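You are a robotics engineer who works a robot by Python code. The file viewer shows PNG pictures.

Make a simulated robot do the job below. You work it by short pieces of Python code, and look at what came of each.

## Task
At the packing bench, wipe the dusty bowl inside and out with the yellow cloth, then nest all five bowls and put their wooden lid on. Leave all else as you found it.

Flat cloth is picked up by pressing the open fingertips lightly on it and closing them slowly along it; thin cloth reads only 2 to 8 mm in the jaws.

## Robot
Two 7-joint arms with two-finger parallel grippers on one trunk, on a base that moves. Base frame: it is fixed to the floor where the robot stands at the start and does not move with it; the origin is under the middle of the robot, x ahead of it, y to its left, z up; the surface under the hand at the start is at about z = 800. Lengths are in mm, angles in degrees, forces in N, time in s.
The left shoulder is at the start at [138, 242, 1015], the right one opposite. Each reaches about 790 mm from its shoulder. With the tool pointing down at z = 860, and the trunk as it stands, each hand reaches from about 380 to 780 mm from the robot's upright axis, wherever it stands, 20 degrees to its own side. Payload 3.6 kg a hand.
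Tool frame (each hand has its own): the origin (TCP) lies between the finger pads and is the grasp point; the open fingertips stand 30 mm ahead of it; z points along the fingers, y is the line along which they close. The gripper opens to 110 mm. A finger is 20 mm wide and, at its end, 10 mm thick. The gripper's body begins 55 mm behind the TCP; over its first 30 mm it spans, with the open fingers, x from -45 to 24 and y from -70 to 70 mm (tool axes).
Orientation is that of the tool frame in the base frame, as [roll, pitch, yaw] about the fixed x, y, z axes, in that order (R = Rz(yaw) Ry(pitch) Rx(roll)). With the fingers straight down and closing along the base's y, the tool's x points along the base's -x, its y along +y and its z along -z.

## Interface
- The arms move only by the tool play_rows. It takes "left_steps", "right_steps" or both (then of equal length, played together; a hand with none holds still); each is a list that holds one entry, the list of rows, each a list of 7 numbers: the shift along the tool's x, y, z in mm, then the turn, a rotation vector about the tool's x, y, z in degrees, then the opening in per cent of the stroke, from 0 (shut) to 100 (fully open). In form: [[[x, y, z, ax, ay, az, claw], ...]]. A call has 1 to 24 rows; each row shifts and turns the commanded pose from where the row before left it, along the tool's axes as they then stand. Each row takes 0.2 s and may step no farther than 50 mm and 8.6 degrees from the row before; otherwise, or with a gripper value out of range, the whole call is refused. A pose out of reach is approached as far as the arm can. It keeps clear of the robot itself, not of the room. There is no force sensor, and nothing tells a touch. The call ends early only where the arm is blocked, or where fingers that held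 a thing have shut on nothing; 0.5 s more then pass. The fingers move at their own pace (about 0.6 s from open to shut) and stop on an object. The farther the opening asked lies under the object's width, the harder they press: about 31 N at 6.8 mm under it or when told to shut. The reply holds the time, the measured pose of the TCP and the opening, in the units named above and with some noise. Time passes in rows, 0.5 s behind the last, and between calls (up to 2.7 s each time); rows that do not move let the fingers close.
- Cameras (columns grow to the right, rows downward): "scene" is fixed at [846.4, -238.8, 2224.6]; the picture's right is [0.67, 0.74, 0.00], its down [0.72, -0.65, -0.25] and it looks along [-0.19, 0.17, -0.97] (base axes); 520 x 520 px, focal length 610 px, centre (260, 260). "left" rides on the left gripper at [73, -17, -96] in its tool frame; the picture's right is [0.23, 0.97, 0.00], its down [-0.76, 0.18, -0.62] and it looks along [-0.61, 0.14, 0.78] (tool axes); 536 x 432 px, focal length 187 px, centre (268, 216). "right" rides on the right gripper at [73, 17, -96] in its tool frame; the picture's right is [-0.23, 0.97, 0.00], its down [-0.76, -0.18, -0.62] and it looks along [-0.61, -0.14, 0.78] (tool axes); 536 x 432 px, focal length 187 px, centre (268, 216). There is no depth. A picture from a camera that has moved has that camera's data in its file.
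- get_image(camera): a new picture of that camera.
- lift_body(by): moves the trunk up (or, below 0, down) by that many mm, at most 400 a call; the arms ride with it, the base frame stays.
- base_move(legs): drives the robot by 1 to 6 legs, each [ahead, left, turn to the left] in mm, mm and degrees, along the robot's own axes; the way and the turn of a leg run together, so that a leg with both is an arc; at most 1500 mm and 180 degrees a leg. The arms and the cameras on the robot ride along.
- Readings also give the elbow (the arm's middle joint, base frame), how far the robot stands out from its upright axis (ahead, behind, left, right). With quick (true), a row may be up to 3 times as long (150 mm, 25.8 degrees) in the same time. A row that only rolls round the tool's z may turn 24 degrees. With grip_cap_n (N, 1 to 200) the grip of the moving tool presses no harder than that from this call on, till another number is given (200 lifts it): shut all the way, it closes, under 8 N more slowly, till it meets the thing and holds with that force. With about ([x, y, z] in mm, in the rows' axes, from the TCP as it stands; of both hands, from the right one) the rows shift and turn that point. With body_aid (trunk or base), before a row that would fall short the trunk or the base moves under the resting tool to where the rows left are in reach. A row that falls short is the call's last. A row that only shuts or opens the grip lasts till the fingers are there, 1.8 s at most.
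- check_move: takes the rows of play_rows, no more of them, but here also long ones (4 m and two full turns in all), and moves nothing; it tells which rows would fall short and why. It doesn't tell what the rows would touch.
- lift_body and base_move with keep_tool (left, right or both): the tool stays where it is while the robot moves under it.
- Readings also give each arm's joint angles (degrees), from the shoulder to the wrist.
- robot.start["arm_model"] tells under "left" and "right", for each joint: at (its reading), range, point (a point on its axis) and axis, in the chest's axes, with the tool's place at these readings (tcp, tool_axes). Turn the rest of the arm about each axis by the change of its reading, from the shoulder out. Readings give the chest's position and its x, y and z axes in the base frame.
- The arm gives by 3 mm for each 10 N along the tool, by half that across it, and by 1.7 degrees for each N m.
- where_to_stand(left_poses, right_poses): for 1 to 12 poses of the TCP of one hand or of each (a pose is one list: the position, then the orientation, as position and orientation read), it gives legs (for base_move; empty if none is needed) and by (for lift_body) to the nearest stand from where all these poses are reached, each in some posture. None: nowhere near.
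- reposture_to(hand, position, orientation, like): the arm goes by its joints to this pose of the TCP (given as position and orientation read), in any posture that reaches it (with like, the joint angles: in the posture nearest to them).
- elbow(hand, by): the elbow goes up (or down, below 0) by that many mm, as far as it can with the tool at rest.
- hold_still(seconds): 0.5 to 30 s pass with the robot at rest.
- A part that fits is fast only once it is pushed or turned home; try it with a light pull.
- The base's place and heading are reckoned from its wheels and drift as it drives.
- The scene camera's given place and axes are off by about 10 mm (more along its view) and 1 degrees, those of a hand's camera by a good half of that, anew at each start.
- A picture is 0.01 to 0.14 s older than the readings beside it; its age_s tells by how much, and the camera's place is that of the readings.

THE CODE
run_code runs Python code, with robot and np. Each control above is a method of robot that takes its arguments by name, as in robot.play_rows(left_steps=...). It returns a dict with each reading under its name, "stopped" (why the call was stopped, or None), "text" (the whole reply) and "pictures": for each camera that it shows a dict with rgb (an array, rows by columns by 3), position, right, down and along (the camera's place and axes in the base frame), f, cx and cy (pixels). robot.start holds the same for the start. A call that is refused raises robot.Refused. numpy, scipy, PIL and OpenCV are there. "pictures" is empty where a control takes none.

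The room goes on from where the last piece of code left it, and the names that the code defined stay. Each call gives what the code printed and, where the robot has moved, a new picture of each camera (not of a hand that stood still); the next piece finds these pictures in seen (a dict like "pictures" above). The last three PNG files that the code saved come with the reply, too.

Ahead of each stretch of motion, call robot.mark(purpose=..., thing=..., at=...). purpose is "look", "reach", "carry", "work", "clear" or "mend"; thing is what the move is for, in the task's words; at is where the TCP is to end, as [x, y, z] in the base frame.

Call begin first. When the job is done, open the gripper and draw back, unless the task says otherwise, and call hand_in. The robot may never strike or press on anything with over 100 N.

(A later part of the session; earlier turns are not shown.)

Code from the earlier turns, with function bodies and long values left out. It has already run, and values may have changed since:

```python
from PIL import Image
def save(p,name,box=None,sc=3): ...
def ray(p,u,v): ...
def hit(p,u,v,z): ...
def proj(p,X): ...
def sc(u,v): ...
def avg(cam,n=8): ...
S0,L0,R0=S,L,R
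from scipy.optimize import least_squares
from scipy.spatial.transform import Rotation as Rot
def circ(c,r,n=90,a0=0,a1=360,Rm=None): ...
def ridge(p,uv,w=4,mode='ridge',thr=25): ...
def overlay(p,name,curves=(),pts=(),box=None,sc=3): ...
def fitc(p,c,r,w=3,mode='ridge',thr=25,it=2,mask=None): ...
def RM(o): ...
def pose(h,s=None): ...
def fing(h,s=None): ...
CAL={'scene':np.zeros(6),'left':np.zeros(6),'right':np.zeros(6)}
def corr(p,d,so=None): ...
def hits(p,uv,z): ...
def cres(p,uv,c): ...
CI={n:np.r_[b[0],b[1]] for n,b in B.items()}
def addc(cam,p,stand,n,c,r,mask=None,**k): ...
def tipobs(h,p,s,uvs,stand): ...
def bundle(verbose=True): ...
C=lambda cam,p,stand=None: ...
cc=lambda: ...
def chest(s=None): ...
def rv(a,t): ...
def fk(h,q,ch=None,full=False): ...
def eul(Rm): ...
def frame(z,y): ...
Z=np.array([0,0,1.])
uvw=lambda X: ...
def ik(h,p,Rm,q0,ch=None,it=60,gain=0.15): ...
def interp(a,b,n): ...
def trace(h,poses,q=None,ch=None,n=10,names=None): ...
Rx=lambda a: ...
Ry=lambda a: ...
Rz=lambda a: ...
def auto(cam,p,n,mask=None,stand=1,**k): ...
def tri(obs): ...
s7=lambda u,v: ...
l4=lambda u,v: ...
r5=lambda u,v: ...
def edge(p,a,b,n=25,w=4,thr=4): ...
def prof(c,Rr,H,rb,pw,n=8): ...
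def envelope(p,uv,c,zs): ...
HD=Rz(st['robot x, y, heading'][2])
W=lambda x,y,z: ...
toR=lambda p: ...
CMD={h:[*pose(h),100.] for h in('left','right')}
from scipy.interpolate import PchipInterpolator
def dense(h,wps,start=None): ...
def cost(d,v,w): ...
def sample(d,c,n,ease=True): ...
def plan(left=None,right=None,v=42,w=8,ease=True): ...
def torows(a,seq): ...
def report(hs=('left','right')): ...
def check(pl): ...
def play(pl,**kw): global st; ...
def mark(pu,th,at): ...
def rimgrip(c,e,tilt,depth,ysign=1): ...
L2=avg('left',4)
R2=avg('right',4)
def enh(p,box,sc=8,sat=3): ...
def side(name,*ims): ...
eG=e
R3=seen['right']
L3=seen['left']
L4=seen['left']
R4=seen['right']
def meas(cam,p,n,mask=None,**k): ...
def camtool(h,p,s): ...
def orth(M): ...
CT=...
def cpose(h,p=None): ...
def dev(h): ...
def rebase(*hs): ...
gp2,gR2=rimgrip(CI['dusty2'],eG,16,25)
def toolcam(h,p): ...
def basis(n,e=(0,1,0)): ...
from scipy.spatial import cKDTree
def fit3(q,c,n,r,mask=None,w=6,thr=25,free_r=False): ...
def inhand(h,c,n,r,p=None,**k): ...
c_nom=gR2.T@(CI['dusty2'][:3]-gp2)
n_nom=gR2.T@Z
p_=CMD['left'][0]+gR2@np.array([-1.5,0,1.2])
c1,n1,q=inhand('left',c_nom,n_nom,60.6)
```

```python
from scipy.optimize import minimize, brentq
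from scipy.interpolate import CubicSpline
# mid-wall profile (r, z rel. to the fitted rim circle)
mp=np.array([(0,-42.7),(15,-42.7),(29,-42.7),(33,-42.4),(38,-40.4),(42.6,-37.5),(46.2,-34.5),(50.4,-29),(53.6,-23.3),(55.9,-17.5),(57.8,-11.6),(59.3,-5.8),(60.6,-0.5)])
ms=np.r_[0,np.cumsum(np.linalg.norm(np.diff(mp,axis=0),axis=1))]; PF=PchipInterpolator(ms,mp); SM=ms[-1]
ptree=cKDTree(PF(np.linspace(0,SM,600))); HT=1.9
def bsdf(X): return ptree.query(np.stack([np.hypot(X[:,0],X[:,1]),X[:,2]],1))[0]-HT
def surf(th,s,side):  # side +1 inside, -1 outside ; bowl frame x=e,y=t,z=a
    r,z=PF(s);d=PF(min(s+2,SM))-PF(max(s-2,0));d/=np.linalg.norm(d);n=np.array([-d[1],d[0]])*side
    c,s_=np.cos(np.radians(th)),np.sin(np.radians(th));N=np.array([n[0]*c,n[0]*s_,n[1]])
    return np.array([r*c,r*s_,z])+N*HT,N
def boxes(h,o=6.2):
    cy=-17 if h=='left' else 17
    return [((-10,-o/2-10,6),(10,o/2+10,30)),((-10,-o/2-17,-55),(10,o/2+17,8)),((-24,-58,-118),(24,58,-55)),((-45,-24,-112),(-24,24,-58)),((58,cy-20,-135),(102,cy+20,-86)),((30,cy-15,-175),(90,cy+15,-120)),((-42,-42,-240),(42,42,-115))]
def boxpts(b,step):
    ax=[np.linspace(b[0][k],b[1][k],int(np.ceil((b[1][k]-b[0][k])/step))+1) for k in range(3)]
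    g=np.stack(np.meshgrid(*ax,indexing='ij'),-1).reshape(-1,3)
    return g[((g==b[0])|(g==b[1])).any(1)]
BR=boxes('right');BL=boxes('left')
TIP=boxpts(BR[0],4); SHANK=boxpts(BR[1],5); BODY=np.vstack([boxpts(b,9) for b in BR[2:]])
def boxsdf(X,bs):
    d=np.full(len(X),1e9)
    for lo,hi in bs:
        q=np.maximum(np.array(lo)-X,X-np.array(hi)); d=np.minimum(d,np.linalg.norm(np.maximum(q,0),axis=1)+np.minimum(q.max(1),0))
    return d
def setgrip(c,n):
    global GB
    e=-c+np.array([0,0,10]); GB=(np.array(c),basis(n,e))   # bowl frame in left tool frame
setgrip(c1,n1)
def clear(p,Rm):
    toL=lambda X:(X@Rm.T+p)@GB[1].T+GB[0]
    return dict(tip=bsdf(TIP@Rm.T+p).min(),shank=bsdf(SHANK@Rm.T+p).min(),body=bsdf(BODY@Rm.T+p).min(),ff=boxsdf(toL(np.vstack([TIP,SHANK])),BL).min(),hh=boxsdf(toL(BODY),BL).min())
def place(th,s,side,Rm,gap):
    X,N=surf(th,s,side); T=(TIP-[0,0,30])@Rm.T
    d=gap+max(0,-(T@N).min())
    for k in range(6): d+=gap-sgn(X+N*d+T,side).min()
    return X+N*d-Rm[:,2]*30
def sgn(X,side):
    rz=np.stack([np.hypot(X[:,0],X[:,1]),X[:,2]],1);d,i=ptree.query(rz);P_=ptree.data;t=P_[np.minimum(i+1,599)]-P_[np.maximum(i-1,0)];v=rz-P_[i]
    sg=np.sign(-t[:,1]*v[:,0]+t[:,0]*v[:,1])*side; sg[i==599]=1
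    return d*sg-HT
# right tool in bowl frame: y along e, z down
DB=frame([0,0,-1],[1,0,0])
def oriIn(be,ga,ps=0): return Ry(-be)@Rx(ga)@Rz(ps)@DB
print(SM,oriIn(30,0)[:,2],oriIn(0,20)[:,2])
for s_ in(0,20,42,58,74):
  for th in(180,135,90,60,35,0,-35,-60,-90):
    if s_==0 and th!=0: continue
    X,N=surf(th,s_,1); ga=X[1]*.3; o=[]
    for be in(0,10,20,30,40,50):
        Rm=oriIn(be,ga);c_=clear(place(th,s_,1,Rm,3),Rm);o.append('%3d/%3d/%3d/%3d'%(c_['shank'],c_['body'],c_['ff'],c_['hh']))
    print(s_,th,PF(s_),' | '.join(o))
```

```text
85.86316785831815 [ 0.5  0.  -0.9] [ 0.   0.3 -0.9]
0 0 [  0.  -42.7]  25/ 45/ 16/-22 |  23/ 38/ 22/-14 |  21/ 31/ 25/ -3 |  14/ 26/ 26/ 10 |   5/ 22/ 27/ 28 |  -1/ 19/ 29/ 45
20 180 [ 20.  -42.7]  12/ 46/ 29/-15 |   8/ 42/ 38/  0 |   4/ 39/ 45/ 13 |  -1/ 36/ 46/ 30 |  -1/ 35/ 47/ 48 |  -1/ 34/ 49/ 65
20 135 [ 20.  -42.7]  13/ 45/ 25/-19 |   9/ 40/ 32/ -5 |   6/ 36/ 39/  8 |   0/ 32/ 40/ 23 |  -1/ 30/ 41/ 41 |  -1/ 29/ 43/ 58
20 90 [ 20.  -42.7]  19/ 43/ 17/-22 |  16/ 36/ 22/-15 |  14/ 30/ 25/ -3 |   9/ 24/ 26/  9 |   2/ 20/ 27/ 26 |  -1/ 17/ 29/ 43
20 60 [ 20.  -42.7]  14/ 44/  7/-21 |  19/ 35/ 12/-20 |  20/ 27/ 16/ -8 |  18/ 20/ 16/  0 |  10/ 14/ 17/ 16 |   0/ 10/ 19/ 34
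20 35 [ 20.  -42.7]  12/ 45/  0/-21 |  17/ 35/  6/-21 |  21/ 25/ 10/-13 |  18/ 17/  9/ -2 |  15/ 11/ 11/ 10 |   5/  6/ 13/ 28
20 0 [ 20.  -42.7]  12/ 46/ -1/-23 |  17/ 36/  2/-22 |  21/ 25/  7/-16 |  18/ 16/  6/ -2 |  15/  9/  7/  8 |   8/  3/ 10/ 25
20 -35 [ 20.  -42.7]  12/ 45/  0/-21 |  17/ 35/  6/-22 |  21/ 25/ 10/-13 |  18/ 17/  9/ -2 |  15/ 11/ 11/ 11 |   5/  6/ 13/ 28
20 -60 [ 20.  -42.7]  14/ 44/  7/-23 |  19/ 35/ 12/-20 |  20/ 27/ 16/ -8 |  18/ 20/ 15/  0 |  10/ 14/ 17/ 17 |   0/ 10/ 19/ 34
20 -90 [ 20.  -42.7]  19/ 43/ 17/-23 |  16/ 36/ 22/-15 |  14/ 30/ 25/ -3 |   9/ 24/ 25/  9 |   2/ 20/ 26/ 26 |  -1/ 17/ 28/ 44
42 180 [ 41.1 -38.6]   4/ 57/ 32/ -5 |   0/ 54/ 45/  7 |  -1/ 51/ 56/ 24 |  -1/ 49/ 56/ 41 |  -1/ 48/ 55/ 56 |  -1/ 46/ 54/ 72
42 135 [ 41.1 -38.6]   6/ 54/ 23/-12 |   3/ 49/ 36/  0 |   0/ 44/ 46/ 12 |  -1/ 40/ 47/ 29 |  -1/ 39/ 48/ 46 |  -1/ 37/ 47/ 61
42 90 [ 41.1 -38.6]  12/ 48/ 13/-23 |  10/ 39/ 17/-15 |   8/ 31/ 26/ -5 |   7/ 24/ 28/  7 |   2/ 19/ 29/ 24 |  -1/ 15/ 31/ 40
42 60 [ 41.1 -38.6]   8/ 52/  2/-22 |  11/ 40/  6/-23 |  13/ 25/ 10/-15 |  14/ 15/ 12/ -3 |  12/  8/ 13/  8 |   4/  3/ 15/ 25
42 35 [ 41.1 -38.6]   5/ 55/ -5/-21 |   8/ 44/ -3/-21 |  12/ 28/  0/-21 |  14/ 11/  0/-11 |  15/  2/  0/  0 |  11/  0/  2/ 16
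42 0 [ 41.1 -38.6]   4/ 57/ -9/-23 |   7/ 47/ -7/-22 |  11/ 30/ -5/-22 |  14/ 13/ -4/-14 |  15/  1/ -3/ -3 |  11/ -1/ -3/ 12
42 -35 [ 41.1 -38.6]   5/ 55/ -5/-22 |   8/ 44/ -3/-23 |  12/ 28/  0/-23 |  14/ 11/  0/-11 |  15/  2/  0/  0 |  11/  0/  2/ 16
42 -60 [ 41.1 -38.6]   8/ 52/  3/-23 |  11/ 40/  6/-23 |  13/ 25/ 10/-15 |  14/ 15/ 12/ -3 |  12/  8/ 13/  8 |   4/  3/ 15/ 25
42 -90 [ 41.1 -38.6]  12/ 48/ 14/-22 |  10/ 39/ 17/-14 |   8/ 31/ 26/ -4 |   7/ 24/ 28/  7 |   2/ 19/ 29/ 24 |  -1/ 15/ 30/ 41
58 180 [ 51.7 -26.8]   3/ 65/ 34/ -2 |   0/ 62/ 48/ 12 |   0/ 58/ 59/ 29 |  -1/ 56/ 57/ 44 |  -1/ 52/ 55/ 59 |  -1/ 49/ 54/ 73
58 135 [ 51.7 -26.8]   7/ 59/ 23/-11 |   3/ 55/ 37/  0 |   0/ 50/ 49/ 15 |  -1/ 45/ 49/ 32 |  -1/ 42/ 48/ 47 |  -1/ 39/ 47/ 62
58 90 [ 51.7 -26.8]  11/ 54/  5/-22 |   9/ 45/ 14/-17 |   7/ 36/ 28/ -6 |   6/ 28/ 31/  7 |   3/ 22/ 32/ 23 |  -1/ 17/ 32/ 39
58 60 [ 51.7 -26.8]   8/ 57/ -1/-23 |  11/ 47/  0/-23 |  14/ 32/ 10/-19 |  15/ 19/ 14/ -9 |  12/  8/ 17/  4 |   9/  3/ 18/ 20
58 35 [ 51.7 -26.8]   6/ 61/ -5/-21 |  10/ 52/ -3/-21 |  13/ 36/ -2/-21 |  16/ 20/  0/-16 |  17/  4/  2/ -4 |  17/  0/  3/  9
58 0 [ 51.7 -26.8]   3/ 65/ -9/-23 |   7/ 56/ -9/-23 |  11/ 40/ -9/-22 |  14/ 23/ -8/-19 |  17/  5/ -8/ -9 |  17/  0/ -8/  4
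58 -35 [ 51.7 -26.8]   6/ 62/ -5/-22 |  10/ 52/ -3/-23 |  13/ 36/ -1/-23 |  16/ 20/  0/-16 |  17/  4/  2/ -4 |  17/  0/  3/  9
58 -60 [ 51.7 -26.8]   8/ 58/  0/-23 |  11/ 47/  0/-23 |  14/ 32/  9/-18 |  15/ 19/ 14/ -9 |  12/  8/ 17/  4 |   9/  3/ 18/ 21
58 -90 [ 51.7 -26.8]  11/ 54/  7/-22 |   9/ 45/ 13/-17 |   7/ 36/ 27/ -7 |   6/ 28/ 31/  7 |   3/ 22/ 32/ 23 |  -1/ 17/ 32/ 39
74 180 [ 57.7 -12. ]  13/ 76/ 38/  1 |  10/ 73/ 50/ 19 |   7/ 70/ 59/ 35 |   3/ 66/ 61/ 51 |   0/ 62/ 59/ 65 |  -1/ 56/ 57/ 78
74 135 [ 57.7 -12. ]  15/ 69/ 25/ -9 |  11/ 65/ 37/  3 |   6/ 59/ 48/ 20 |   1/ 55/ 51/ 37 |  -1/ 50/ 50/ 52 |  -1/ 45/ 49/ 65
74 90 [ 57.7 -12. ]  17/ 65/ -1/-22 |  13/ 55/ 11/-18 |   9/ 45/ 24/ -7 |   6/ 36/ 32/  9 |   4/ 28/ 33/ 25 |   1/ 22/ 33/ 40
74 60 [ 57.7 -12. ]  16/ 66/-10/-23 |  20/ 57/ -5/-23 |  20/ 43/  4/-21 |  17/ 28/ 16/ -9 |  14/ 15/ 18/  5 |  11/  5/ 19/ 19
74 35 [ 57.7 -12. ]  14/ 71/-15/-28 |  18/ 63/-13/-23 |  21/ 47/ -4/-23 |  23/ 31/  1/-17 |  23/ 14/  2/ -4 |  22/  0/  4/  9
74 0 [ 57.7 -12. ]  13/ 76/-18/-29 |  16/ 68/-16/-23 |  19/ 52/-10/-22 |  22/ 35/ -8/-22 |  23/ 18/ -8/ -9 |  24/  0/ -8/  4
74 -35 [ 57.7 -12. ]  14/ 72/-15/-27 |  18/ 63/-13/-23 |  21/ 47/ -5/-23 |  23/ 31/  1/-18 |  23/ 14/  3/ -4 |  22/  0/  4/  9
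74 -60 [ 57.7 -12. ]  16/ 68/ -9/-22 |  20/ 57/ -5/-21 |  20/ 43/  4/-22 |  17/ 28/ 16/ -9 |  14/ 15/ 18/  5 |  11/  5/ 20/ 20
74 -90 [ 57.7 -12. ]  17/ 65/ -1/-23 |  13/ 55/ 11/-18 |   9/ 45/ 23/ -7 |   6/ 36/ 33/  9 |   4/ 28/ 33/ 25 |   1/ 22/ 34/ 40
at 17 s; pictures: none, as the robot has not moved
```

```python
q=toolcam('right',R4)
def hitx(q,u,v,x):
    o,d=ray(q,u,v);return o+d*(x-o[0])/d[0]
print('finger step',hitx(q,190+477/5,90+562/5,10),hitx(q,190+455/5,90+555/5,10),hitx(q,190+430/5,90+458/5,10),hitx(q,190+523/5,90+850/5,10),hitx(q,190+188/5,90+607/5,10))
for ps in(60,90):
 print('psi',ps)
 for s_ in(0,20,58,74):
  for th in(180,135,90,60,35,-35,-60,-90,-135):
    if s_==0 and th!=180: continue
    if s_==20 and abs(th)!=35: continue
    X,N=surf(th,s_,1); ga=X[1]*.3; o=[]
    for be in(0,10,20,30,40,50):
        Rm=oriIn(be,ga,ps);c_=clear(place(th,s_,1,Rm,3),Rm);o.append('%3d/%3d/%3d/%3d'%(c_['shank'],c_['body'],c_['ff'],c_['hh']))
    print(s_,th,' | '.join(o))
def leftfor(Bp,BRm):
    Rm=BRm@GB[1].T; return Bp-Rm@GB[0],Rm
for ph,ps,xy in[(0,90,(560,-30)),(15,90,(560,-30)),(30,90,(560,-30)),(30,75,(520,-50))]:
    print('phi',ph,ps,xy)
    Bp=W(*xy,845);Bm=HD@Rz(ph)
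    trace('left',[leftfor(Bp,Bm)])
    ps_=[]
    for th,be in[(180,10),(90,30),(50,45),(180,10),(-90,30),(-50,45)]:
        Rm=oriIn(be,surf(th,58,1)[0][1]*.3,ps);ps_.append((Bp+Bm@place(th,58,1,Rm,3),Bm@Rm))
    trace('right',ps_)
```

```text
finger step [10.  17.9  0. ] [10.  15.5  2.2] [10.  13.3 26.7] [ 10.   18.8 -41.2] [ 10.  -17.6   1.5]
psi 60
0 180  25/ 45/ 18/-21 |  24/ 39/ 24/-10 |  22/ 33/ 23/  3 |  15/ 27/ 24/ 18 |   7/ 23/ 26/ 35 |  -1/ 20/ 29/ 52
20 35  12/ 43/  7/-23 |  17/ 36/ 10/-22 |  21/ 27/ 11/ -8 |  19/ 19/ 11/  1 |  17/ 12/ 12/ 19 |   9/  7/ 15/ 36
20 -35  18/ 42/  2/-23 |  19/ 40/  8/-17 |  21/ 32/  8/ -7 |  20/ 23/  7/  1 |  17/ 15/ 10/ 18 |   6/  7/ 12/ 34
58 180   5/ 66/ 35/  2 |   1/ 62/ 48/ 19 |  -1/ 59/ 57/ 35 |  -1/ 56/ 54/ 50 |  -1/ 52/ 52/ 65 |  -1/ 49/ 52/ 78
58 135  10/ 52/ 26/ -4 |   8/ 50/ 41/ 10 |   5/ 47/ 53/ 27 |   0/ 44/ 55/ 44 |  -1/ 41/ 55/ 60 |  -1/ 39/ 53/ 74
58 90  10/ 48/  3/-22 |  10/ 43/ 15/-11 |  10/ 34/ 29/  1 |   8/ 26/ 35/ 18 |   6/ 20/ 35/ 35 |   4/ 16/ 34/ 50
58 60   7/ 50/  0/-22 |   9/ 45/  1/-23 |  10/ 32/ 11/-12 |   9/ 19/ 16/  0 |   9/ 10/ 16/ 17 |   9/  4/ 16/ 32
58 35   6/ 56/ -5/-27 |  10/ 51/ -3/-22 |  12/ 37/  2/-20 |  13/ 22/  2/-10 |  12/  6/  1/  4 |  12/ -1/  1/ 19
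58 -35   8/ 54/ -6/-25 |  11/ 54/ -4/-22 |  12/ 46/ -2/-16 |  13/ 33/  0/-11 |  13/ 19/  1/  1 |  13/  6/  1/ 14
58 -60  10/ 49/  2/-23 |  11/ 50/  5/-16 |  10/ 48/ 10/-10 |   9/ 36/ 14/ -1 |   9/ 24/ 17/  9 |   8/ 12/ 17/ 24
58 -90  10/ 48/  9/-17 |  10/ 49/ 15/ -9 |   8/ 47/ 27/  0 |   5/ 38/ 31/ 11 |   3/ 28/ 33/ 27 |  -1/ 19/ 33/ 42
58 -135   7/ 53/ 25/ -5 |   3/ 54/ 38/  9 |   0/ 51/ 48/ 22 |   0/ 46/ 48/ 37 |  -1/ 43/ 46/ 51 |  -1/ 39/ 46/ 65
74 180  14/ 77/ 38/  8 |  10/ 73/ 50/ 25 |   7/ 69/ 59/ 42 |   3/ 65/ 58/ 57 |   0/ 61/ 57/ 71 |  -1/ 55/ 55/ 82
74 135  14/ 61/ 29/ -1 |  10/ 60/ 41/ 15 |   6/ 57/ 52/ 32 |   3/ 53/ 58/ 49 |   0/ 50/ 58/ 65 |  -1/ 46/ 57/ 79
74 90  19/ 57/  2/-21 |  19/ 52/ 14/-12 |  18/ 43/ 26/  4 |  16/ 34/ 36/ 21 |  13/ 26/ 36/ 37 |  10/ 20/ 35/ 52
74 60  16/ 59/ -8/-22 |  18/ 55/ -1/-22 |  18/ 42/  7/-13 |  16/ 29/ 18/  1 |  14/ 16/ 18/ 18 |  12/  7/ 17/ 32
74 35  16/ 65/-13/-29 |  19/ 62/-10/-22 |  19/ 48/ -2/-22 |  18/ 33/  2/-10 |  15/ 17/  2/  4 |  14/  1/  1/ 18
74 -35  12/ 64/-12/-28 |  16/ 64/-10/-22 |  17/ 58/ -5/-17 |  16/ 45/  0/-10 |  15/ 30/  2/  0 |  14/ 16/  3/ 12
74 -60  19/ 58/ -7/-23 |  19/ 59/ -4/-17 |  17/ 58/  6/-11 |  15/ 47/ 16/ -2 |  12/ 34/ 18/  9 |  10/ 22/ 18/ 22
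74 -90  19/ 57/  0/-16 |  15/ 57/ 12/ -8 |  11/ 55/ 25/ -2 |   7/ 48/ 33/ 12 |   4/ 38/ 34/ 27 |   2/ 28/ 35/ 40
74 -135  16/ 62/ 27/ -2 |  12/ 63/ 39/ 11 |   8/ 61/ 50/ 26 |   4/ 56/ 50/ 41 |   0/ 51/ 49/ 55 |  -1/ 46/ 48/ 67
psi 90
0 180  25/ 45/ 25/-21 |  24/ 42/ 29/ -6 |  23/ 35/ 29/  8 |  19/ 27/ 29/ 23 |  11/ 20/ 29/ 40 |   2/ 17/ 31/ 57
20 35  14/ 43/ 10/-21 |  17/ 39/ 13/-17 |  20/ 33/ 13/ -4 |  21/ 25/ 13/  8 |  19/ 15/ 13/ 23 |  10/  5/ 14/ 40
20 -35  14/ 43/ 10/-21 |  17/ 39/ 13/-17 |  20/ 33/ 13/ -3 |  21/ 25/ 13/  8 |  19/ 15/ 13/ 24 |  10/  5/ 14/ 40
58 180   7/ 64/ 46/ 11 |   3/ 61/ 60/ 27 |   1/ 58/ 65/ 43 |   1/ 56/ 62/ 57 |   0/ 53/ 60/ 71 |  -1/ 50/ 58/ 84
58 135   9/ 54/ 33/ -1 |   6/ 51/ 47/ 12 |   3/ 48/ 52/ 28 |   0/ 45/ 52/ 44 |   0/ 42/ 51/ 58 |  -1/ 39/ 49/ 72
58 90   9/ 48/  9/-20 |   8/ 42/ 23/ -8 |   6/ 35/ 31/  2 |   4/ 28/ 31/ 18 |   2/ 21/ 32/ 34 |   0/ 16/ 32/ 49
58 60   9/ 50/  0/-22 |  11/ 47/  6/-20 |  12/ 38/ 13/ -9 |  10/ 28/ 14/  0 |   8/ 17/ 15/ 15 |   7/  7/ 16/ 31
58 35   8/ 56/ -3/-22 |  10/ 51/  0/-21 |  12/ 43/  0/-17 |  13/ 33/ -1/ -7 |  13/ 21/  0/  5 |  14/  8/  0/ 20
58 -35   8/ 56/ -2/-23 |  10/ 51/ -1/-22 |  12/ 43/ -1/-17 |  13/ 33/  0/ -7 |  13/ 21/  0/  5 |  14/  8/  0/ 20
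58 -60   9/ 50/  0/-23 |  11/ 47/  6/-20 |  12/ 38/ 13/ -9 |  10/ 28/ 14/  1 |   8/ 17/ 15/ 16 |   7/  7/ 15/ 32
58 -90   9/ 48/ 10/-20 |   8/ 42/ 23/ -8 |   6/ 35/ 30/  3 |   4/ 28/ 31/ 19 |   2/ 21/ 31/ 34 |   0/ 16/ 32/ 50
58 -135   9/ 54/ 33/  0 |   6/ 51/ 47/ 13 |   3/ 48/ 52/ 28 |   0/ 45/ 52/ 45 |   0/ 42/ 50/ 59 |  -1/ 39/ 49/ 72
74 180  13/ 76/ 50/ 17 |  11/ 73/ 62/ 33 |   8/ 70/ 68/ 50 |   6/ 66/ 66/ 64 |   3/ 63/ 64/ 78 |   1/ 58/ 61/ 89
74 135  18/ 63/ 35/  1 |  15/ 60/ 47/ 16 |  12/ 57/ 53/ 32 |   8/ 53/ 53/ 48 |   5/ 49/ 53/ 62 |   2/ 46/ 51/ 75
74 90  18/ 57/  8/-19 |  16/ 51/ 21/ -9 |  14/ 44/ 32/  4 |  10/ 36/ 32/ 20 |   6/ 28/ 32/ 34 |   2/ 21/ 32/ 48
74 60  18/ 59/ -8/-23 |  19/ 56/  2/-22 |  16/ 48/ 13/-12 |  13/ 38/ 14/  1 |  10/ 27/ 15/ 15 |   7/ 15/ 16/ 28
74 35  17/ 66/-12/-23 |  19/ 61/ -7/-22 |  20/ 53/ -1/-21 |  19/ 44/  0/ -7 |  17/ 32/  0/  5 |  15/ 19/  0/ 18
74 -35  17/ 66/-12/-23 |  19/ 61/ -7/-23 |  20/ 53/  0/-21 |  19/ 44/  0/ -8 |  17/ 32/  0/  5 |  15/ 19/  1/ 18
74 -60  18/ 59/ -7/-23 |  19/ 56/  1/-20 |  16/ 48/ 13/-12 |  13/ 38/ 14/  2 |  10/ 27/ 15/ 16 |   7/ 15/ 16/ 29
74 -90  18/ 57/  8/-20 |  16/ 51/ 21/ -9 |  14/ 44/ 32/  5 |  10/ 36/ 32/ 20 |   6/ 28/ 32/ 35 |   2/ 21/ 32/ 49
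74 -135  18/ 63/ 35/  1 |  15/ 60/ 47/ 17 |  12/ 57/ 53/ 33 |   8/ 53/ 53/ 49 |   5/ 49/ 52/ 63 |   2/ 46/ 51/ 75
phi 0 90 (560, -30)
left 0 [ 106.  -15.  -70.   26.  134. -139.    3.] err 0.0 elbow [ 675.  244. 1009.]
right 0 [ 121.   19.  -98.  107. -121.   99. -122.] err 0.0 elbow [ 518. -174. 1074.]
right 1 [ 122.   22. -104.  116. -137.   76. -102.] err 0.0 elbow [ 507. -189. 1075.]
right 2 [ 130.   15. -118.  119. -155.   76.  -84.] err 0.0 elbow [ 517. -158. 1111.]
right 3 [ 131.   16. -109.  107. -108.   86. -117.] err 0.0 elbow [ 513. -160. 1119.]
right 4 [ 136.    9. -118.  110. -128.   95. -105.] err 0.0 elbow [ 523. -123. 1143.]
right 5 [ 137.    6. -124.  115. -144.   92.  -88.] err 0.0 elbow [ 527. -109. 1147.]
phi 15 90 (560, -30)
left 0 [ 105.   -6.  -73.   41.  137. -133.   21.] err 0.0 elbow [707. 287. 998.]
right 0 [ 122.   22.  -99.  109. -118.   95. -137.] err 0.0 elbow [ 507. -189. 1075.]
right 1 [ 119.   27. -102.  117. -131.   68. -119.] err 0.0 elbow [ 490. -212. 1060.]
right 2 [ 122.   25. -111.  121. -155.   67. -101.] err 0.0 elbow [ 496. -203. 1071.]
right 3 [ 131.   20. -109.  109. -107.   83. -133.] err 0.0 elbow [ 502. -176. 1117.]
right 4 [ 135.   15. -118.  114. -133.   88. -114.] err 0.0 elbow [ 510. -150. 1138.]
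right 5 [ 136.   13. -124.  119. -151.   83.  -95.] err 0.0 elbow [ 513. -146. 1138.]
phi 30 90 (560, -30)
left 0 [ 104.    3.  -75.   54.  137. -126.   36.] err 0.0 elbow [727. 326. 993.]
right 0 [ 123.   25. -100.  109. -115.   91. -153.] err 0.0 elbow [ 496. -201. 1078.]
right 1 [ 119.   31. -102.  116. -119.   60. -139.] err 0.0 elbow [ 474. -228. 1057.]
right 2 [ 118.   32. -107.  121. -146.   54. -119.] err 0.0 elbow [ 473. -230. 1048.]
right 3 [ 132.   22. -111.  109. -104.   78. -149.] err 0.0 elbow [ 492. -187. 1121.]
right 4 [ 135.   20. -118.  117. -134.   78. -124.] err 0.0 elbow [ 495. -176. 1132.]
right 5 [ 131.   22. -121.  121. -156.   73. -107.] err 0.0 elbow [ 494. -188. 1113.]
phi 30 75 (520, -50)
left 0 [ 104.    5.  -78.   67.  138. -121.   43.] err 0.0 elbow [733. 339. 991.]
right 0 [ 121.   30.  -96.  119. -119.   95. -134.] err 0.0 elbow [ 479. -222. 1067.]
right 1 [ 115.   37.  -96.  127. -126.   67. -122.] err 0.0 elbow [ 452. -249. 1036.]
right 2 [ 113.   38. -102.  131. -152.   63. -106.] err 0.0 elbow [ 451. -251. 1026.]
right 3 [ 129.   29. -106.  119. -111.   84. -130.] err 0.0 elbow [ 475. -213. 1106.]
right 4 [ 133.   26. -115.  127. -140.   86. -108.] err 0.0 elbow [ 480. -200. 1122.]
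right 5 [ 132.   26. -121.  131. -161.   80.  -91.] err 0.0 elbow [ 480. -205. 1112.]
at 17 s; pictures: none, as the robot has not moved
```

```python
BR[0]=((-10,-13.2,0),(10,13.2,30));BR[1]=((-10,-18.5,-55),(10,18.5,1));BL[0]=BR[0];BL[1]=BR[1]
TIP=boxpts(BR[0],4); SHANK=boxpts(BR[1],5)
ALLR=np.vstack([TIP,SHANK,BODY]); ALLL=np.vstack([boxpts(b,9) for b in BL])
OBST={n:CI[n].copy() for n in('white','green','yellow','red','lid')}
def envd(X):
    d=X[:,2]-800
    for c in OBST.values():
        a=np.hypot(X[:,0]-c[0],X[:,1]-c[1])-c[3]-2;b=X[:,2]-c[2]-2
        d=np.minimum(d,np.hypot(np.maximum(a,0),np.maximum(b,0))+np.minimum(np.maximum(a,b),0))
    return d.min()
BOWLP=np.array([surf(t,s_,-1)[0] for t in range(0,360,15) for s_ in(30,45,60,75,SM)])
def bowlpose(lp=None):
    lp=lp or CMD['left']; return lp[0]+lp[1]@GB[0],lp[1]@GB[1]
def audit(pl,every=False):
    n=len(next(iter(pl.values())));out=[]
    for i in range(n):
        l=pl['left'][i] if 'left' in pl else CMD['left']; r=pl['right'][i] if 'right' in pl else CMD['right']
        bp,bR=bowlpose(l); c_=clear(bR.T@(r[0]-bp),bR.T@r[1])
        c_['envR']=envd(ALLR@r[1].T+r[0]);c_['envL']=envd(ALLL@l[1].T+l[0]);c_['envB']=envd(BOWLP@bR.T+bp);out.append(c_)
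        if every: print(i,{k:round(v,1) for k,v in c_.items()})
    print(n,'rows; min',{k:(round(float(min(o[k] for o in out)),1),int(np.argmin([o[k] for o in out]))) for k in out[0]})
bp0,bR0=bowlpose(); print(bp0,bR0[:,2]); ZB=bp0[2]
Bp=W(570,-25,ZB);Bm=HD@Rz(35)
l1=leftfor(Bp,Bm); l0=CMD['left']
PS=70
Rin=oriIn(27,0,PS); r1=(Bp+Bm@(np.array([-28,0,72])-Rin[:,2]*30),Bm@Rin,0)
ia=interp(l0,l1,12)
pl=plan(left=[(l0[0]+Z*14,l0[1],0),(ia[1][0]+Z*22,ia[1][1]),(ia[9][0]+Z*22,ia[9][1]),(l1[0]+Z*10,l1[1]),l1],right=[r1])
audit(pl);r=check(pl)
if 'every row' in r['text']:
    mark('carry','dusty bowl',l1[0]);play(pl)
    c1,n1,q=inhand('left',GB[0],GB[1][:,2],60.6)
```

```text
[961.4   3.5 846. ] [0. 0. 1.]
18 rows; min {'tip': (48.7, 14), 'shank': (77.0, 14), 'body': (128.0, 16), 'ff': (34.8, 17), 'hh': (68.8, 16), 'envR': (95.6, 17), 'envL': (15.7, 17), 'envB': (1.5, 17)}
check 18 every row is in reach
t 21.2 chest z 1020.9
left pos [804.5, 57.9, 849.3] dev [ 1.1 -1.4  1.3] [ 0. -0.  0.] open 6.0 q [ 108.    4.  -83.   54.  141. -118.   34.] elbow z 1011.7
right pos [705.1, 40.1, 948.3] dev [0.8 2.2 1.6] [ 0.1  0.2 -0.2] open 6.4 q [ 115.   30.  -77.  115. -132.  103. -141.] elbow z 1050.7
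in hand: c [ -1.8 -56.6  19.9] d [-0.8 -0.9  1.3] n [-0.008, -0.261, -0.965] angle change 1.1 60 0.15
at 22 s; pictures: scene, right, left
```

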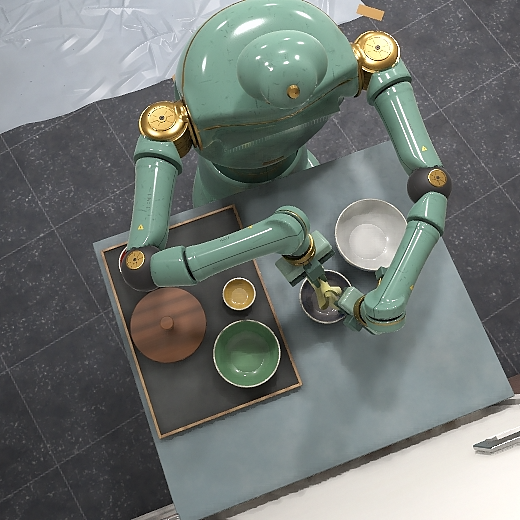

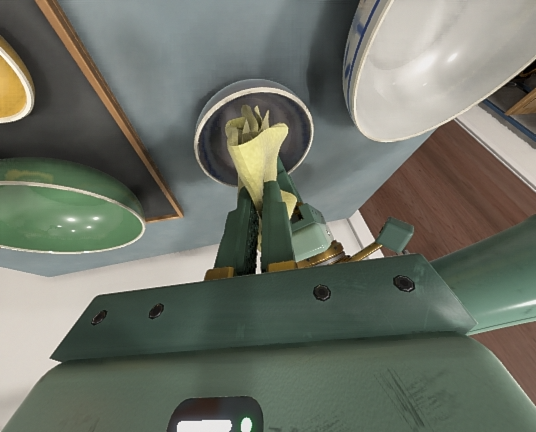

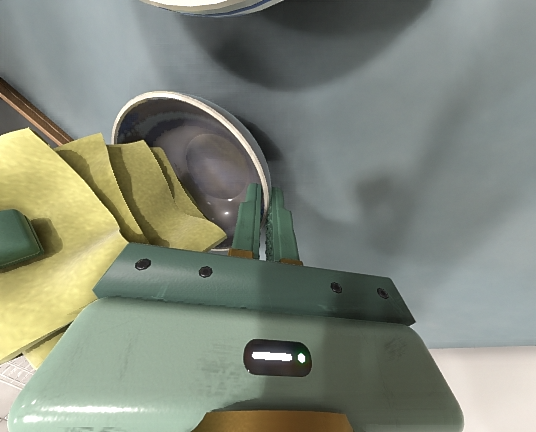

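```python
L5,R5,S5=seen['left'],seen['right'],seen['scene']
setgrip(c1,n1)
bp,bR=bowlpose();print('bowl by left cmd',bp,bR[:,2].round(3).tolist())
rp,rR=CMD['right'][:2]
c2,n2,q=inhand('right',rR.T@(bp-rp),rR.T@Z,60.6,R5)
print('bowl by right cmd',rp+rR@c2,(rR@n2).round(3).tolist())
def wcam(h,p,ps=None):
    q=toolcam(h,p);pp,Rm=(ps or CMD[h])[:2]
    q['position']=pp+Rm@q['position']
    for k in('right','down','along'):q[k]=Rm@q[k]
    return q
print(fitc(wcam('right',R5),bp,60.6,w=5)[:2]); print(fitc(C('scene',S5),bp,60.6,w=3)[:2])
def edges(bs):
    o=[]
    for b in bs:
        g=boxpts(b,4);o.append(g[((g==b[0])|(g==b[1])).sum(1)>=2])
    return np.vstack(o)
def handpts(h): return edges(BL if h=='left' else BR)@CMD[h][1].T+CMD[h][0]
overlay(wcam('right',R5),'a.png',[circ(bp,60.6),handpts('left')],[],(170,60,450,290),5)
overlay(C('scene',S5),'b.png',[circ(bp,60.6),handpts('left'),handpts('right')],[],(250,190,430,350),7)
overlay(wcam('left',L5),'c.png',[circ(bp,60.6),edges(BR[:2])@rR.T+rp],[],(0,60,320,380),4)
```

```text
bowl by left cmd [745.3  46.2 845.1] [0.017, 0.01, 1.0]
in hand: c [  5.7  -5.  107.5] d [-2.7 -1.1  0.3] n [-0.425, 0.166, -0.89] angle change 0.6 88 0.08
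bowl by right cmd [747.7  44.7 845.7] [0.0, 0.011, 1.0]
(array([748.2,  44.6, 845.1]), np.float64(60.766974649435326))
(array([746.8,  48.2, 845.1]), np.float64(60.61025164865315))
at 22 s; pictures: a.png, b.png, c.png
```

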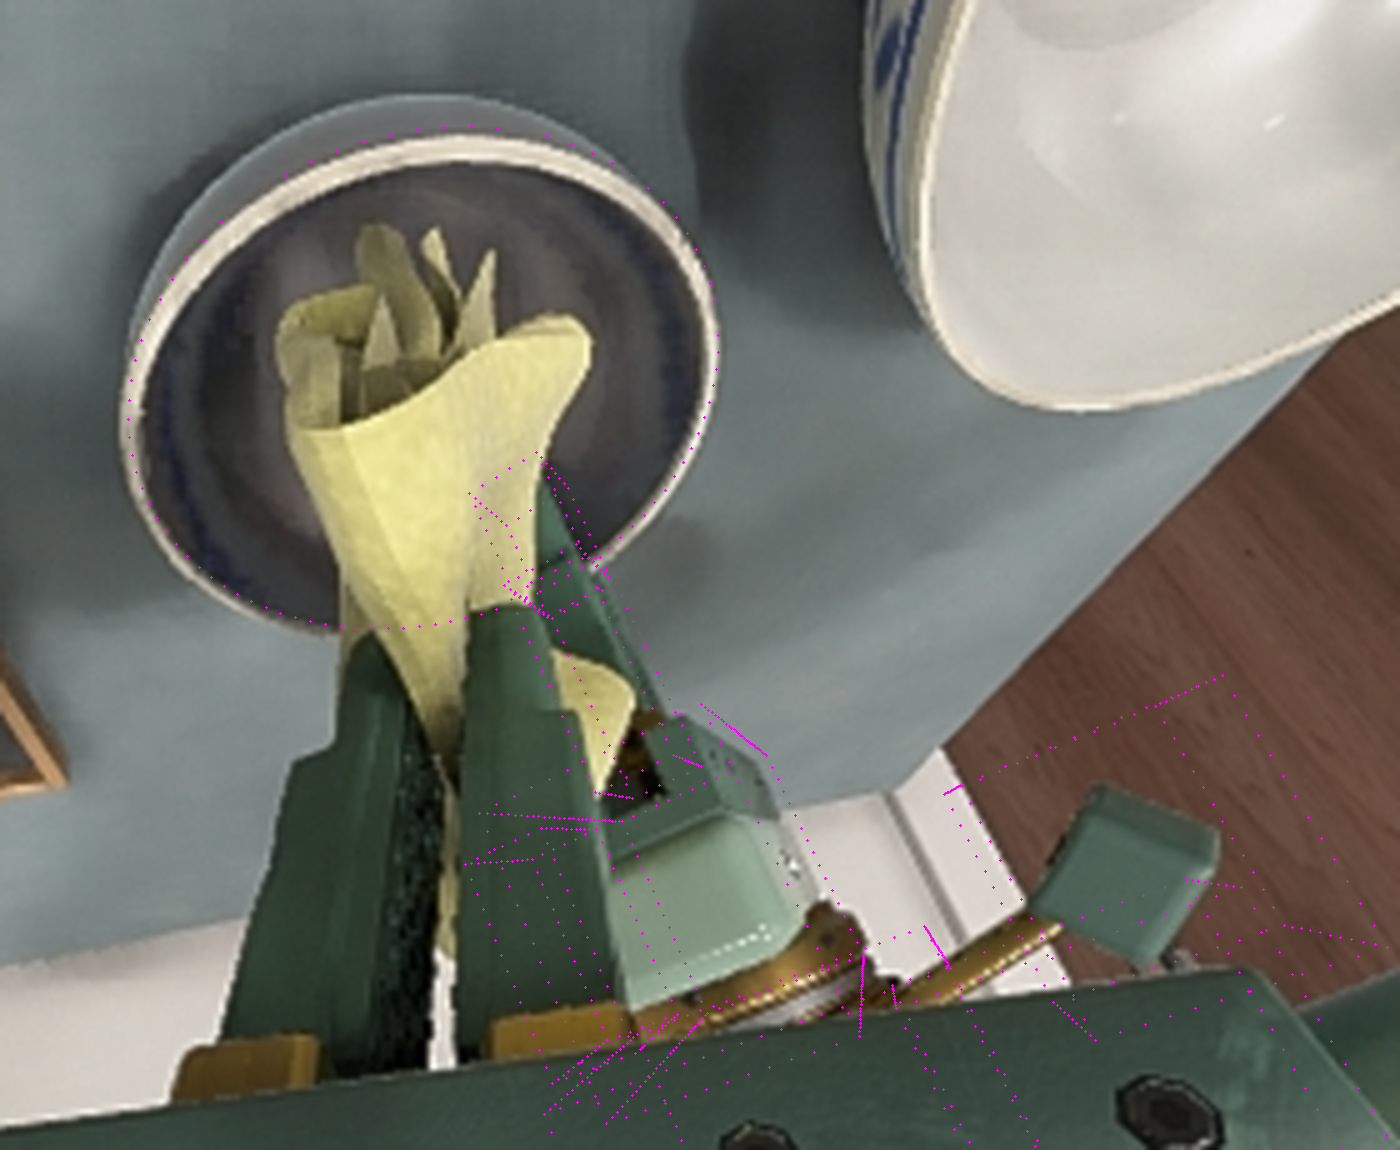

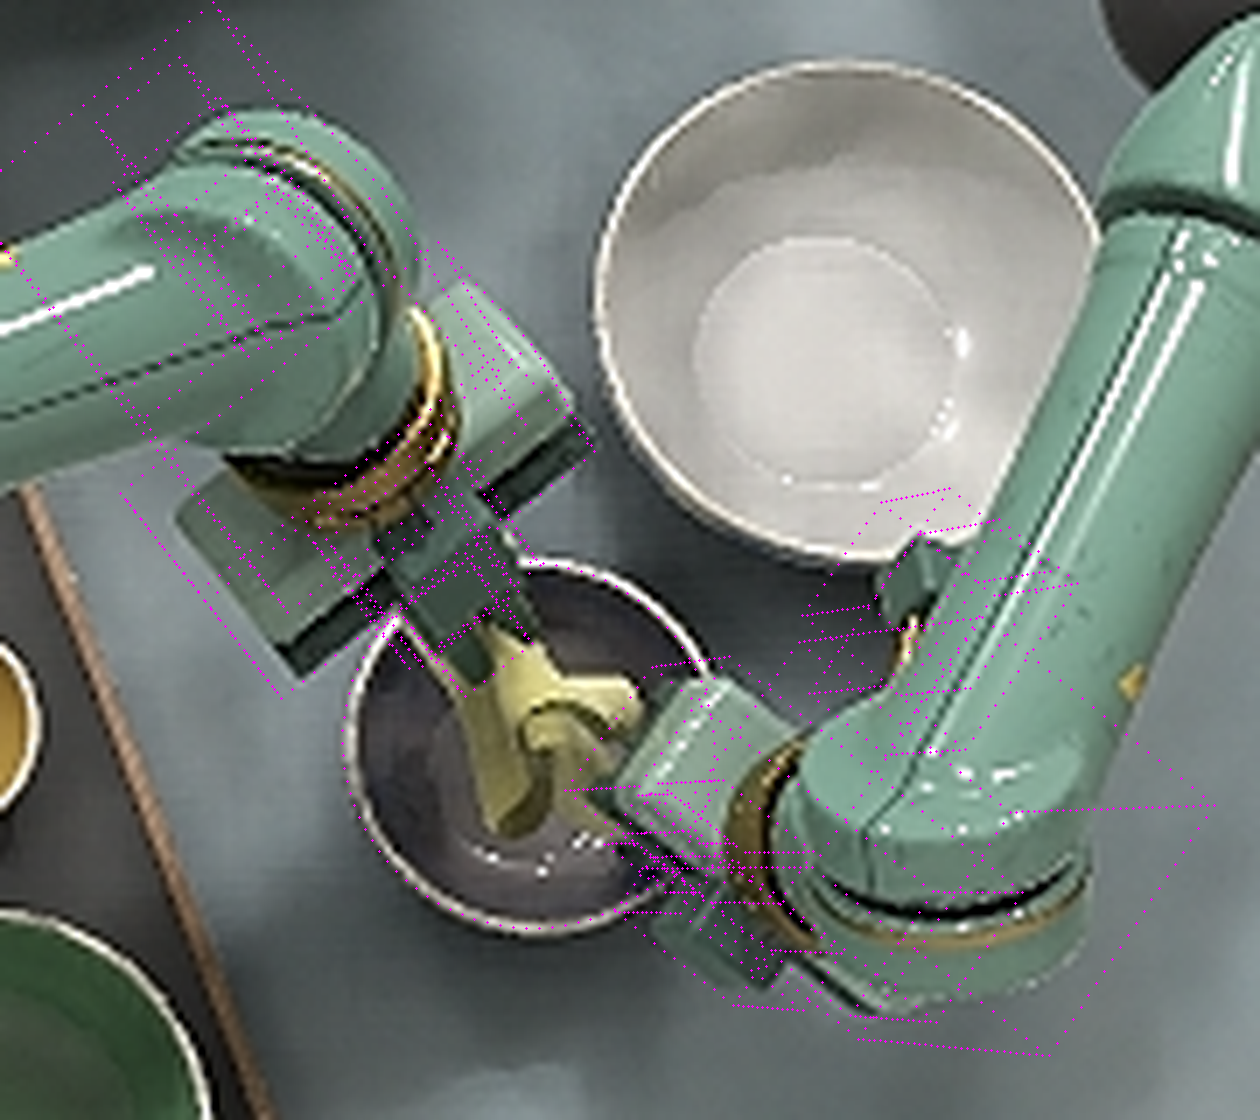

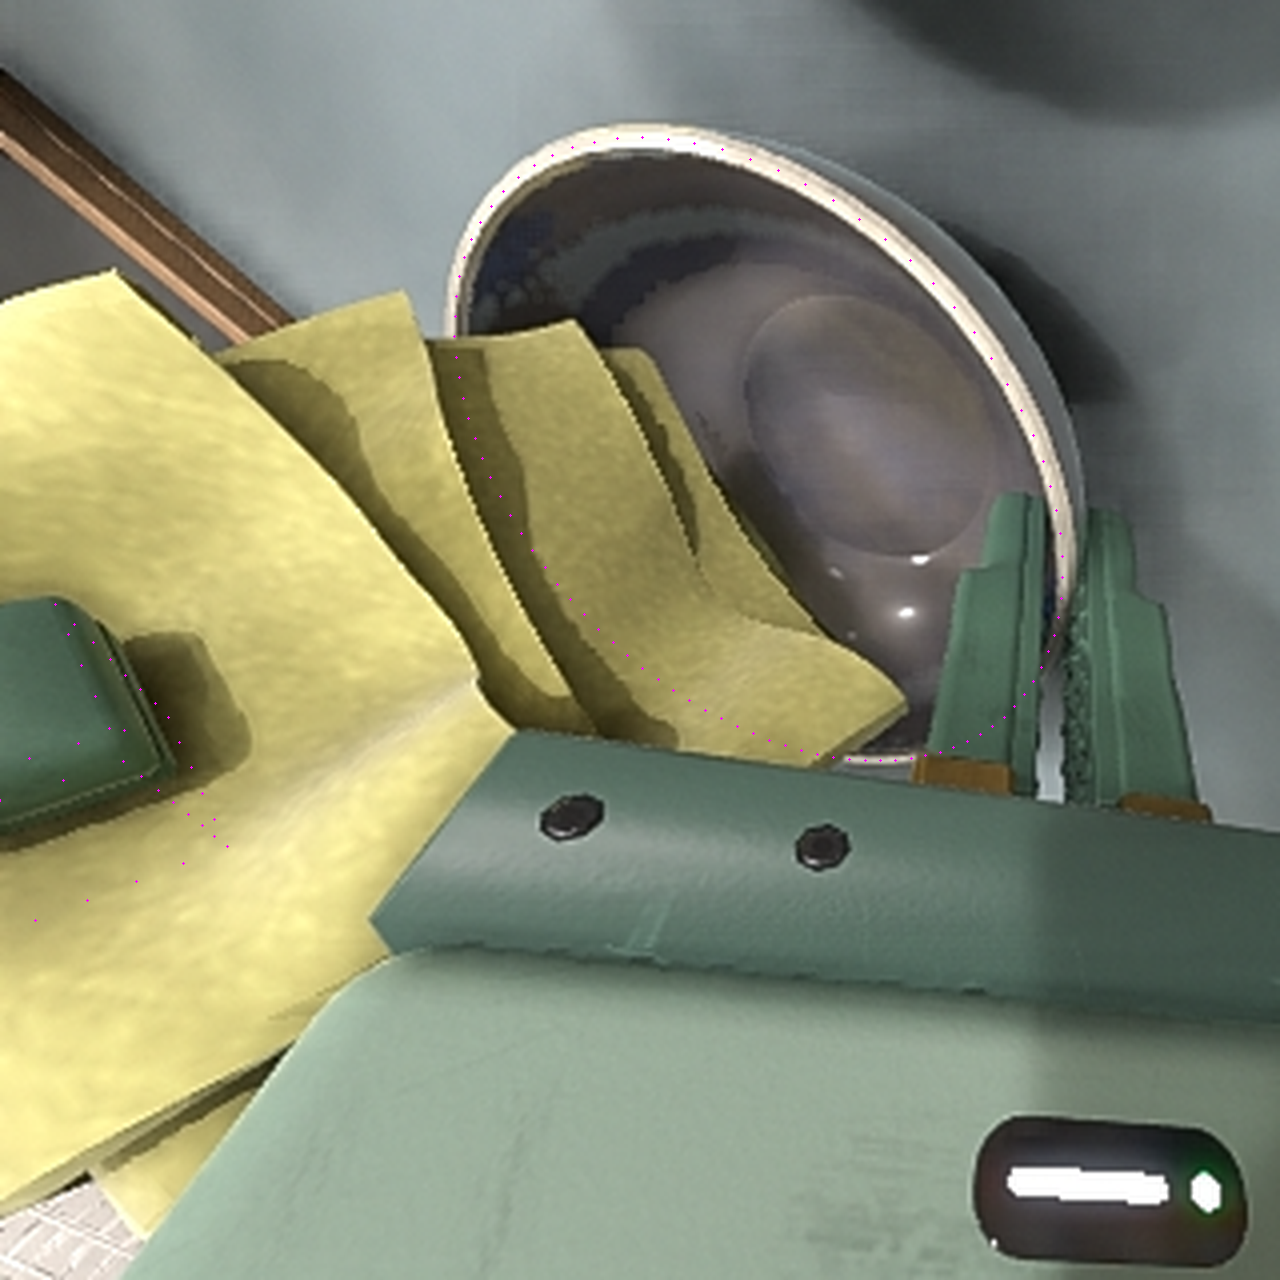

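```python
BR[3]=BL[3]=((-45,-27,-112),(-24,27,-54))
BR[4]=((62,0,-125),(98,36,-88));BL[4]=((62,-36,-125),(98,0,-88))
BR[5]=((30,0,-150),(75,25,-110));BL[5]=((30,-25,-150),(75,0,-110))
BODY=np.vstack([boxpts(b,9) for b in BR[2:]]);ALLR=np.vstack([TIP,SHANK,BODY]); ALLL=np.vstack([boxpts(b,9) for b in BL])
Bp=np.array([747.9,44.7,845.5]); OFF=Bp-bowlpose()[0]   # bowl in right-hand command frame
def inpose(th,s_,gap,ps=None):
    X,N=surf(th,s_,1);c_=X+N*np.array([11,11,0]);Rm=oriIn(32+.55*c_[0],c_[1]*.3,PS if ps is None else ps)
    return place(th,s_,1,Rm,gap),Rm
toW=lambda a:(Bp+Bm@a[0],Bm@a[1],0)
yb=Rz(PS)[:,0]
def tipat(X,be): 
    Rm=oriIn(be,0,PS);return np.array(X)-Rm[:,2]*30,Rm
wp=[tipat(np.array([-14,0,28])+yb*12,30),tipat(np.array([-6,0,-5])-yb*14,31),inpose(0,0,5)]
for a in range(90,90+720+1,20):
    r_=min(24,8+(a-90)/360*18); r_=min(r_,16+10*abs(np.sin(np.radians(a/2))))
    wp.append(inpose(a,r_,4))
pl=plan(right=[toW(a) for a in wp],v=17,w=7)
audit(pl);r=check(pl)
if 'every row' in r['text']:
    mark('work','inside of the dusty bowl',pl['right'][-1][0]);play(pl)
    c1,n1,q=inhand('left',GB[0],GB[1][:,2],60.6)
```

```text
24 rows; min {'tip': (3.8, 18), 'shank': (6.0, 17), 'body': (12.8, 12), 'ff': (10.1, 11), 'hh': (17.2, 11), 'envR': (8.7, 22), 'envL': (15.7, 0), 'envB': (-0.1, 0)}
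check 24 every row is in reach
t 27.2 chest z 1023.7
left pos [804.0, 58.1, 849.3] dev [-0.4 -1.4  0.7] [-0.1 -0.  -0. ] open 6.0 q [ 108.    4.  -83.   54.  141. -118.   34.] elbow z 1013.6
right pos [727.4, 61.0, 846.0] dev [-1.2  1.7  3. ] [-0.  -0.1  0.1] open 6.5 q [ 100.   31.  -81.  116. -140.   84. -135.] elbow z 974.6
in hand: c [ -1.7 -56.6  20.3] d [ 0.1 -0.1  0.5] n [-0.014, -0.26, -0.965] angle change 0.4 77 0.2
at 27 s; pictures: scene, right
```

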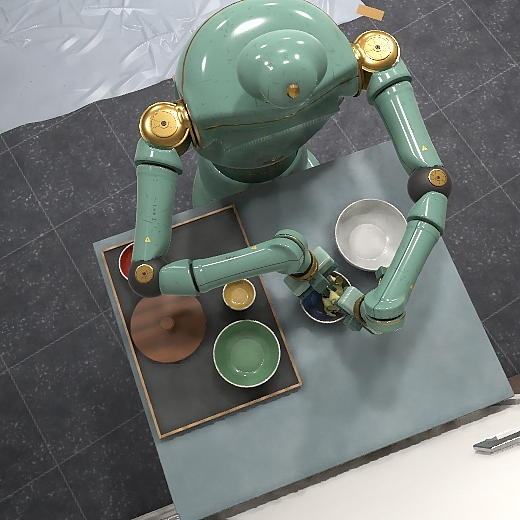

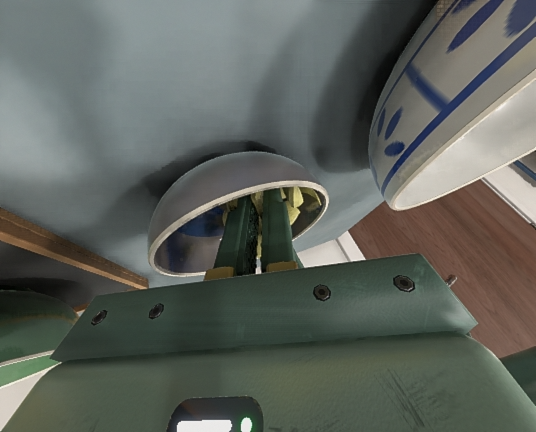

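```python
def gam(p,box,sc,g=.7):
    a=255*(np.asarray(p['rgb'],float)/255)**g
    im=Image.fromarray(a.clip(0,255).astype('uint8')).crop(box); return im.resize((im.width*sc,im.height*sc),Image.LANCZOS)
def snap():
    global Ln,Rn,Sn
    Ln,Rn,Sn=[robot.get_image(camera=k)['pictures'][k] for k in('left','right','scene')]
snap()
side('a.png',gam(Ln,(90,70,300,270),4),gam(Sn,(285,255,365,335),8))
gam(Rn,(135,135,345,290),5).save('b.png')
def rcheck():
    rp,rR=CMD['right'][:2]
    c2,n2,q=inhand('right',rR.T@(Bp-rp),rR.T@Bm[:,2],60.6,Rn)
    print('bowl by right cmd',rp+rR@c2,'d',rp+rR@c2-Bp,(rR@n2).round(3).tolist()); return rp+rR@c2
rcheck()
```

```text
in hand: c [-20.3 -12.3   4.6] d [0.7 1.3 1.4] n [-0.463, 0.286, -0.839] angle change 0.5 72 0.3
bowl by right cmd [748.   46.4 844.3] d [ 0.1  1.7 -1.2] [0.001, 0.009, 1.0]
at 27 s; pictures: a.png, b.png
```

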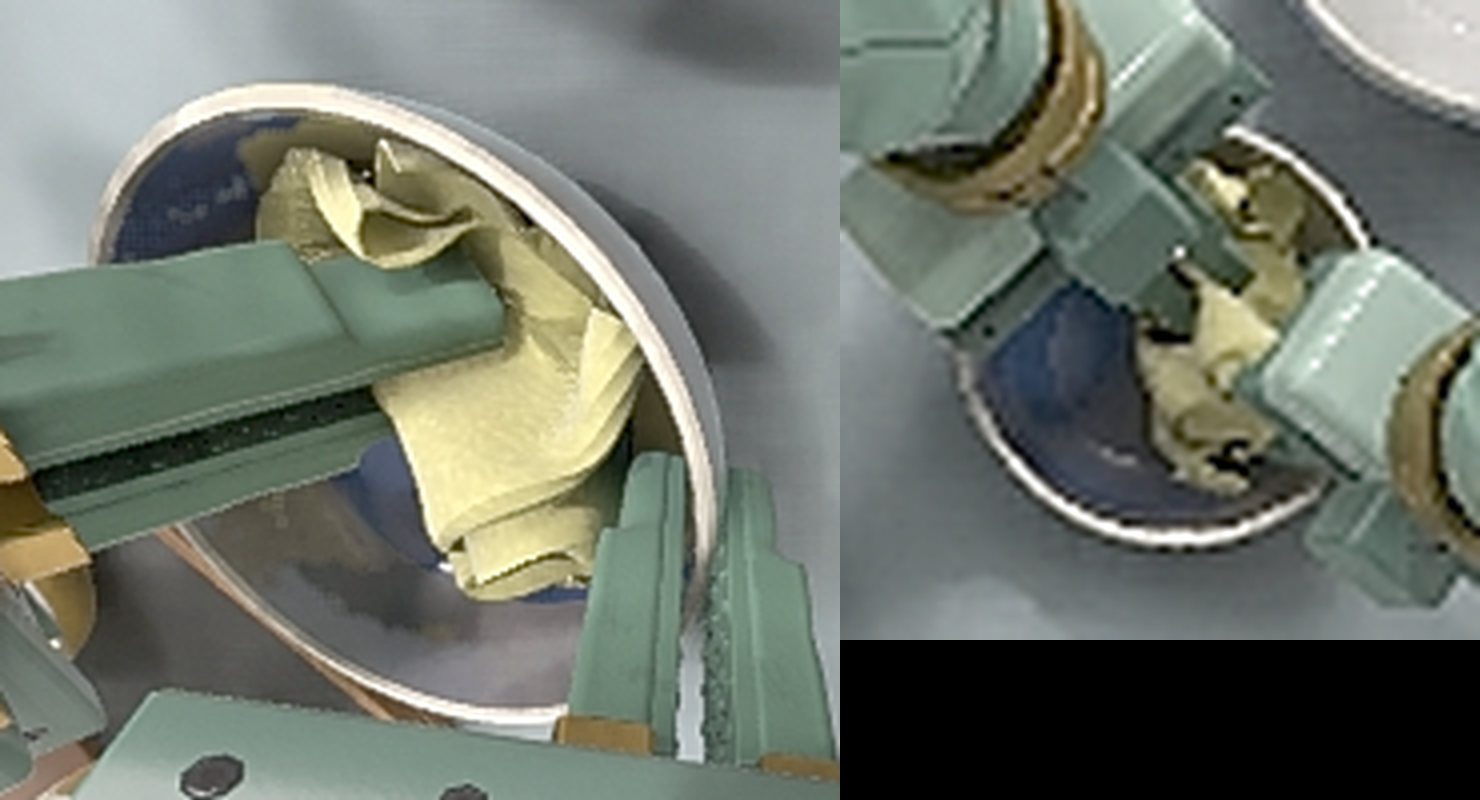

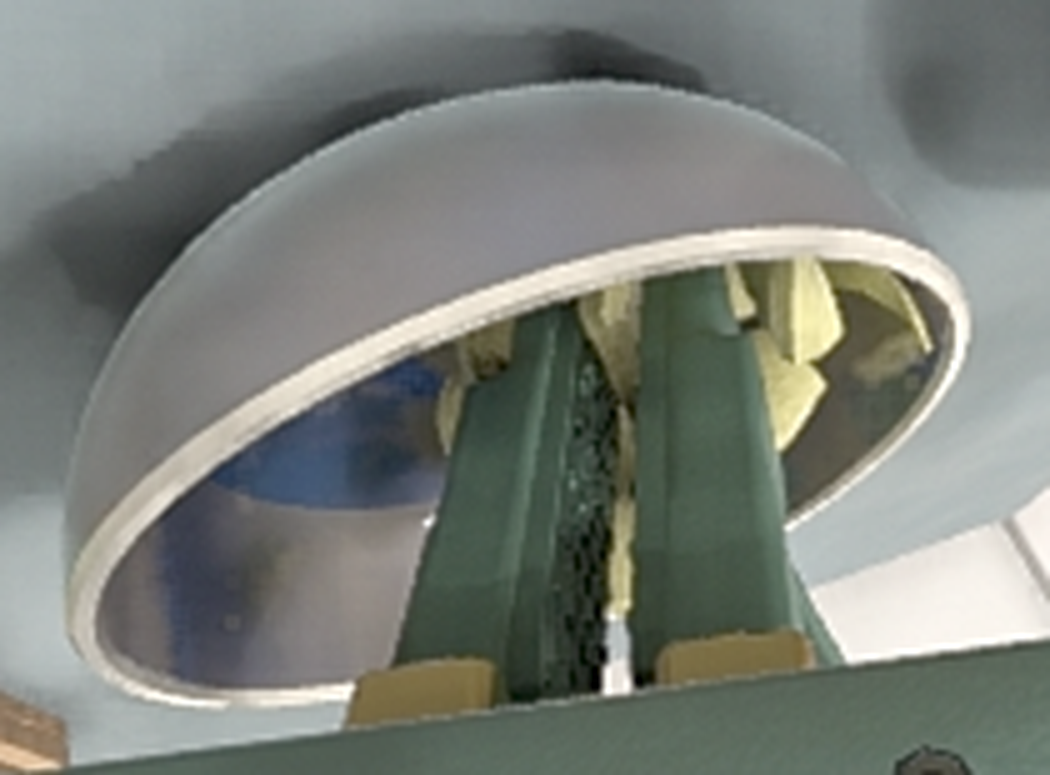

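```python
Bp=np.array([748,45.8,845.])
wp=[inpose(70,42,3.5)]+[inpose(a,50,3.5) for a in range(65,301,15)]+[inpose(302,58,3.5)]+[inpose(a,68,3.5) for a in range(300,59,-15)]
pl=plan(right=[toW(a) for a in wp],v=20,w=8)
audit(pl);r=check(pl)
if 'every row' in r['text']:
    mark('work','inside of the dusty bowl',pl['right'][-1][0]);play(pl)
    c1,n1,q=inhand('left',GB[0],GB[1][:,2],60.6)
    snap();rcheck()
    side('a.png',gam(Ln,(90,70,300,270),4),gam(Sn,(285,255,365,335),8))
    gam(Rn,(100,100,345,290),5).save('b.png')
```

```text
23 rows; min {'tip': (1.6, 10), 'shank': (4.5, 7), 'body': (10.8, 22), 'ff': (15.3, 22), 'hh': (14.7, 6), 'envR': (9.5, 0), 'envL': (15.7, 0), 'envB': (-0.1, 0)}
check 23 every row is in reach
t 32.3 chest z 1020.9
left pos [803.3, 60.8, 850.0] dev [ 0.5 -2.2  1.4] [-0.1  0.  -0.1] open 6.0 q [ 108.    5.  -83.   54.  141. -118.   34.] elbow z 1010.3
right pos [738.8, 72.9, 858.4] dev [-0.1  0.3  2.9] [-0.2  0.1  0.1] open 5.9 q [  95.   33.  -78.  118. -145.   73. -132.] elbow z 949.9
in hand: c [ -1.2 -56.6  20.2] d [ 0.6 -0.   0.4] n [-0.011, -0.257, -0.966] angle change 0.3 70 0.22
in hand: c [ -4.  -27.8   2.8] d [0.4 1.7 1.4] n [-0.612, 0.391, -0.688] angle change 1.6 71 0.39
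bowl by right cmd [748.4  47.9 844.4] d [ 0.4  2.1 -0.6] [0.014, 0.024, 1.0]
at 33 s; pictures: scene, right, a.png, b.png
```

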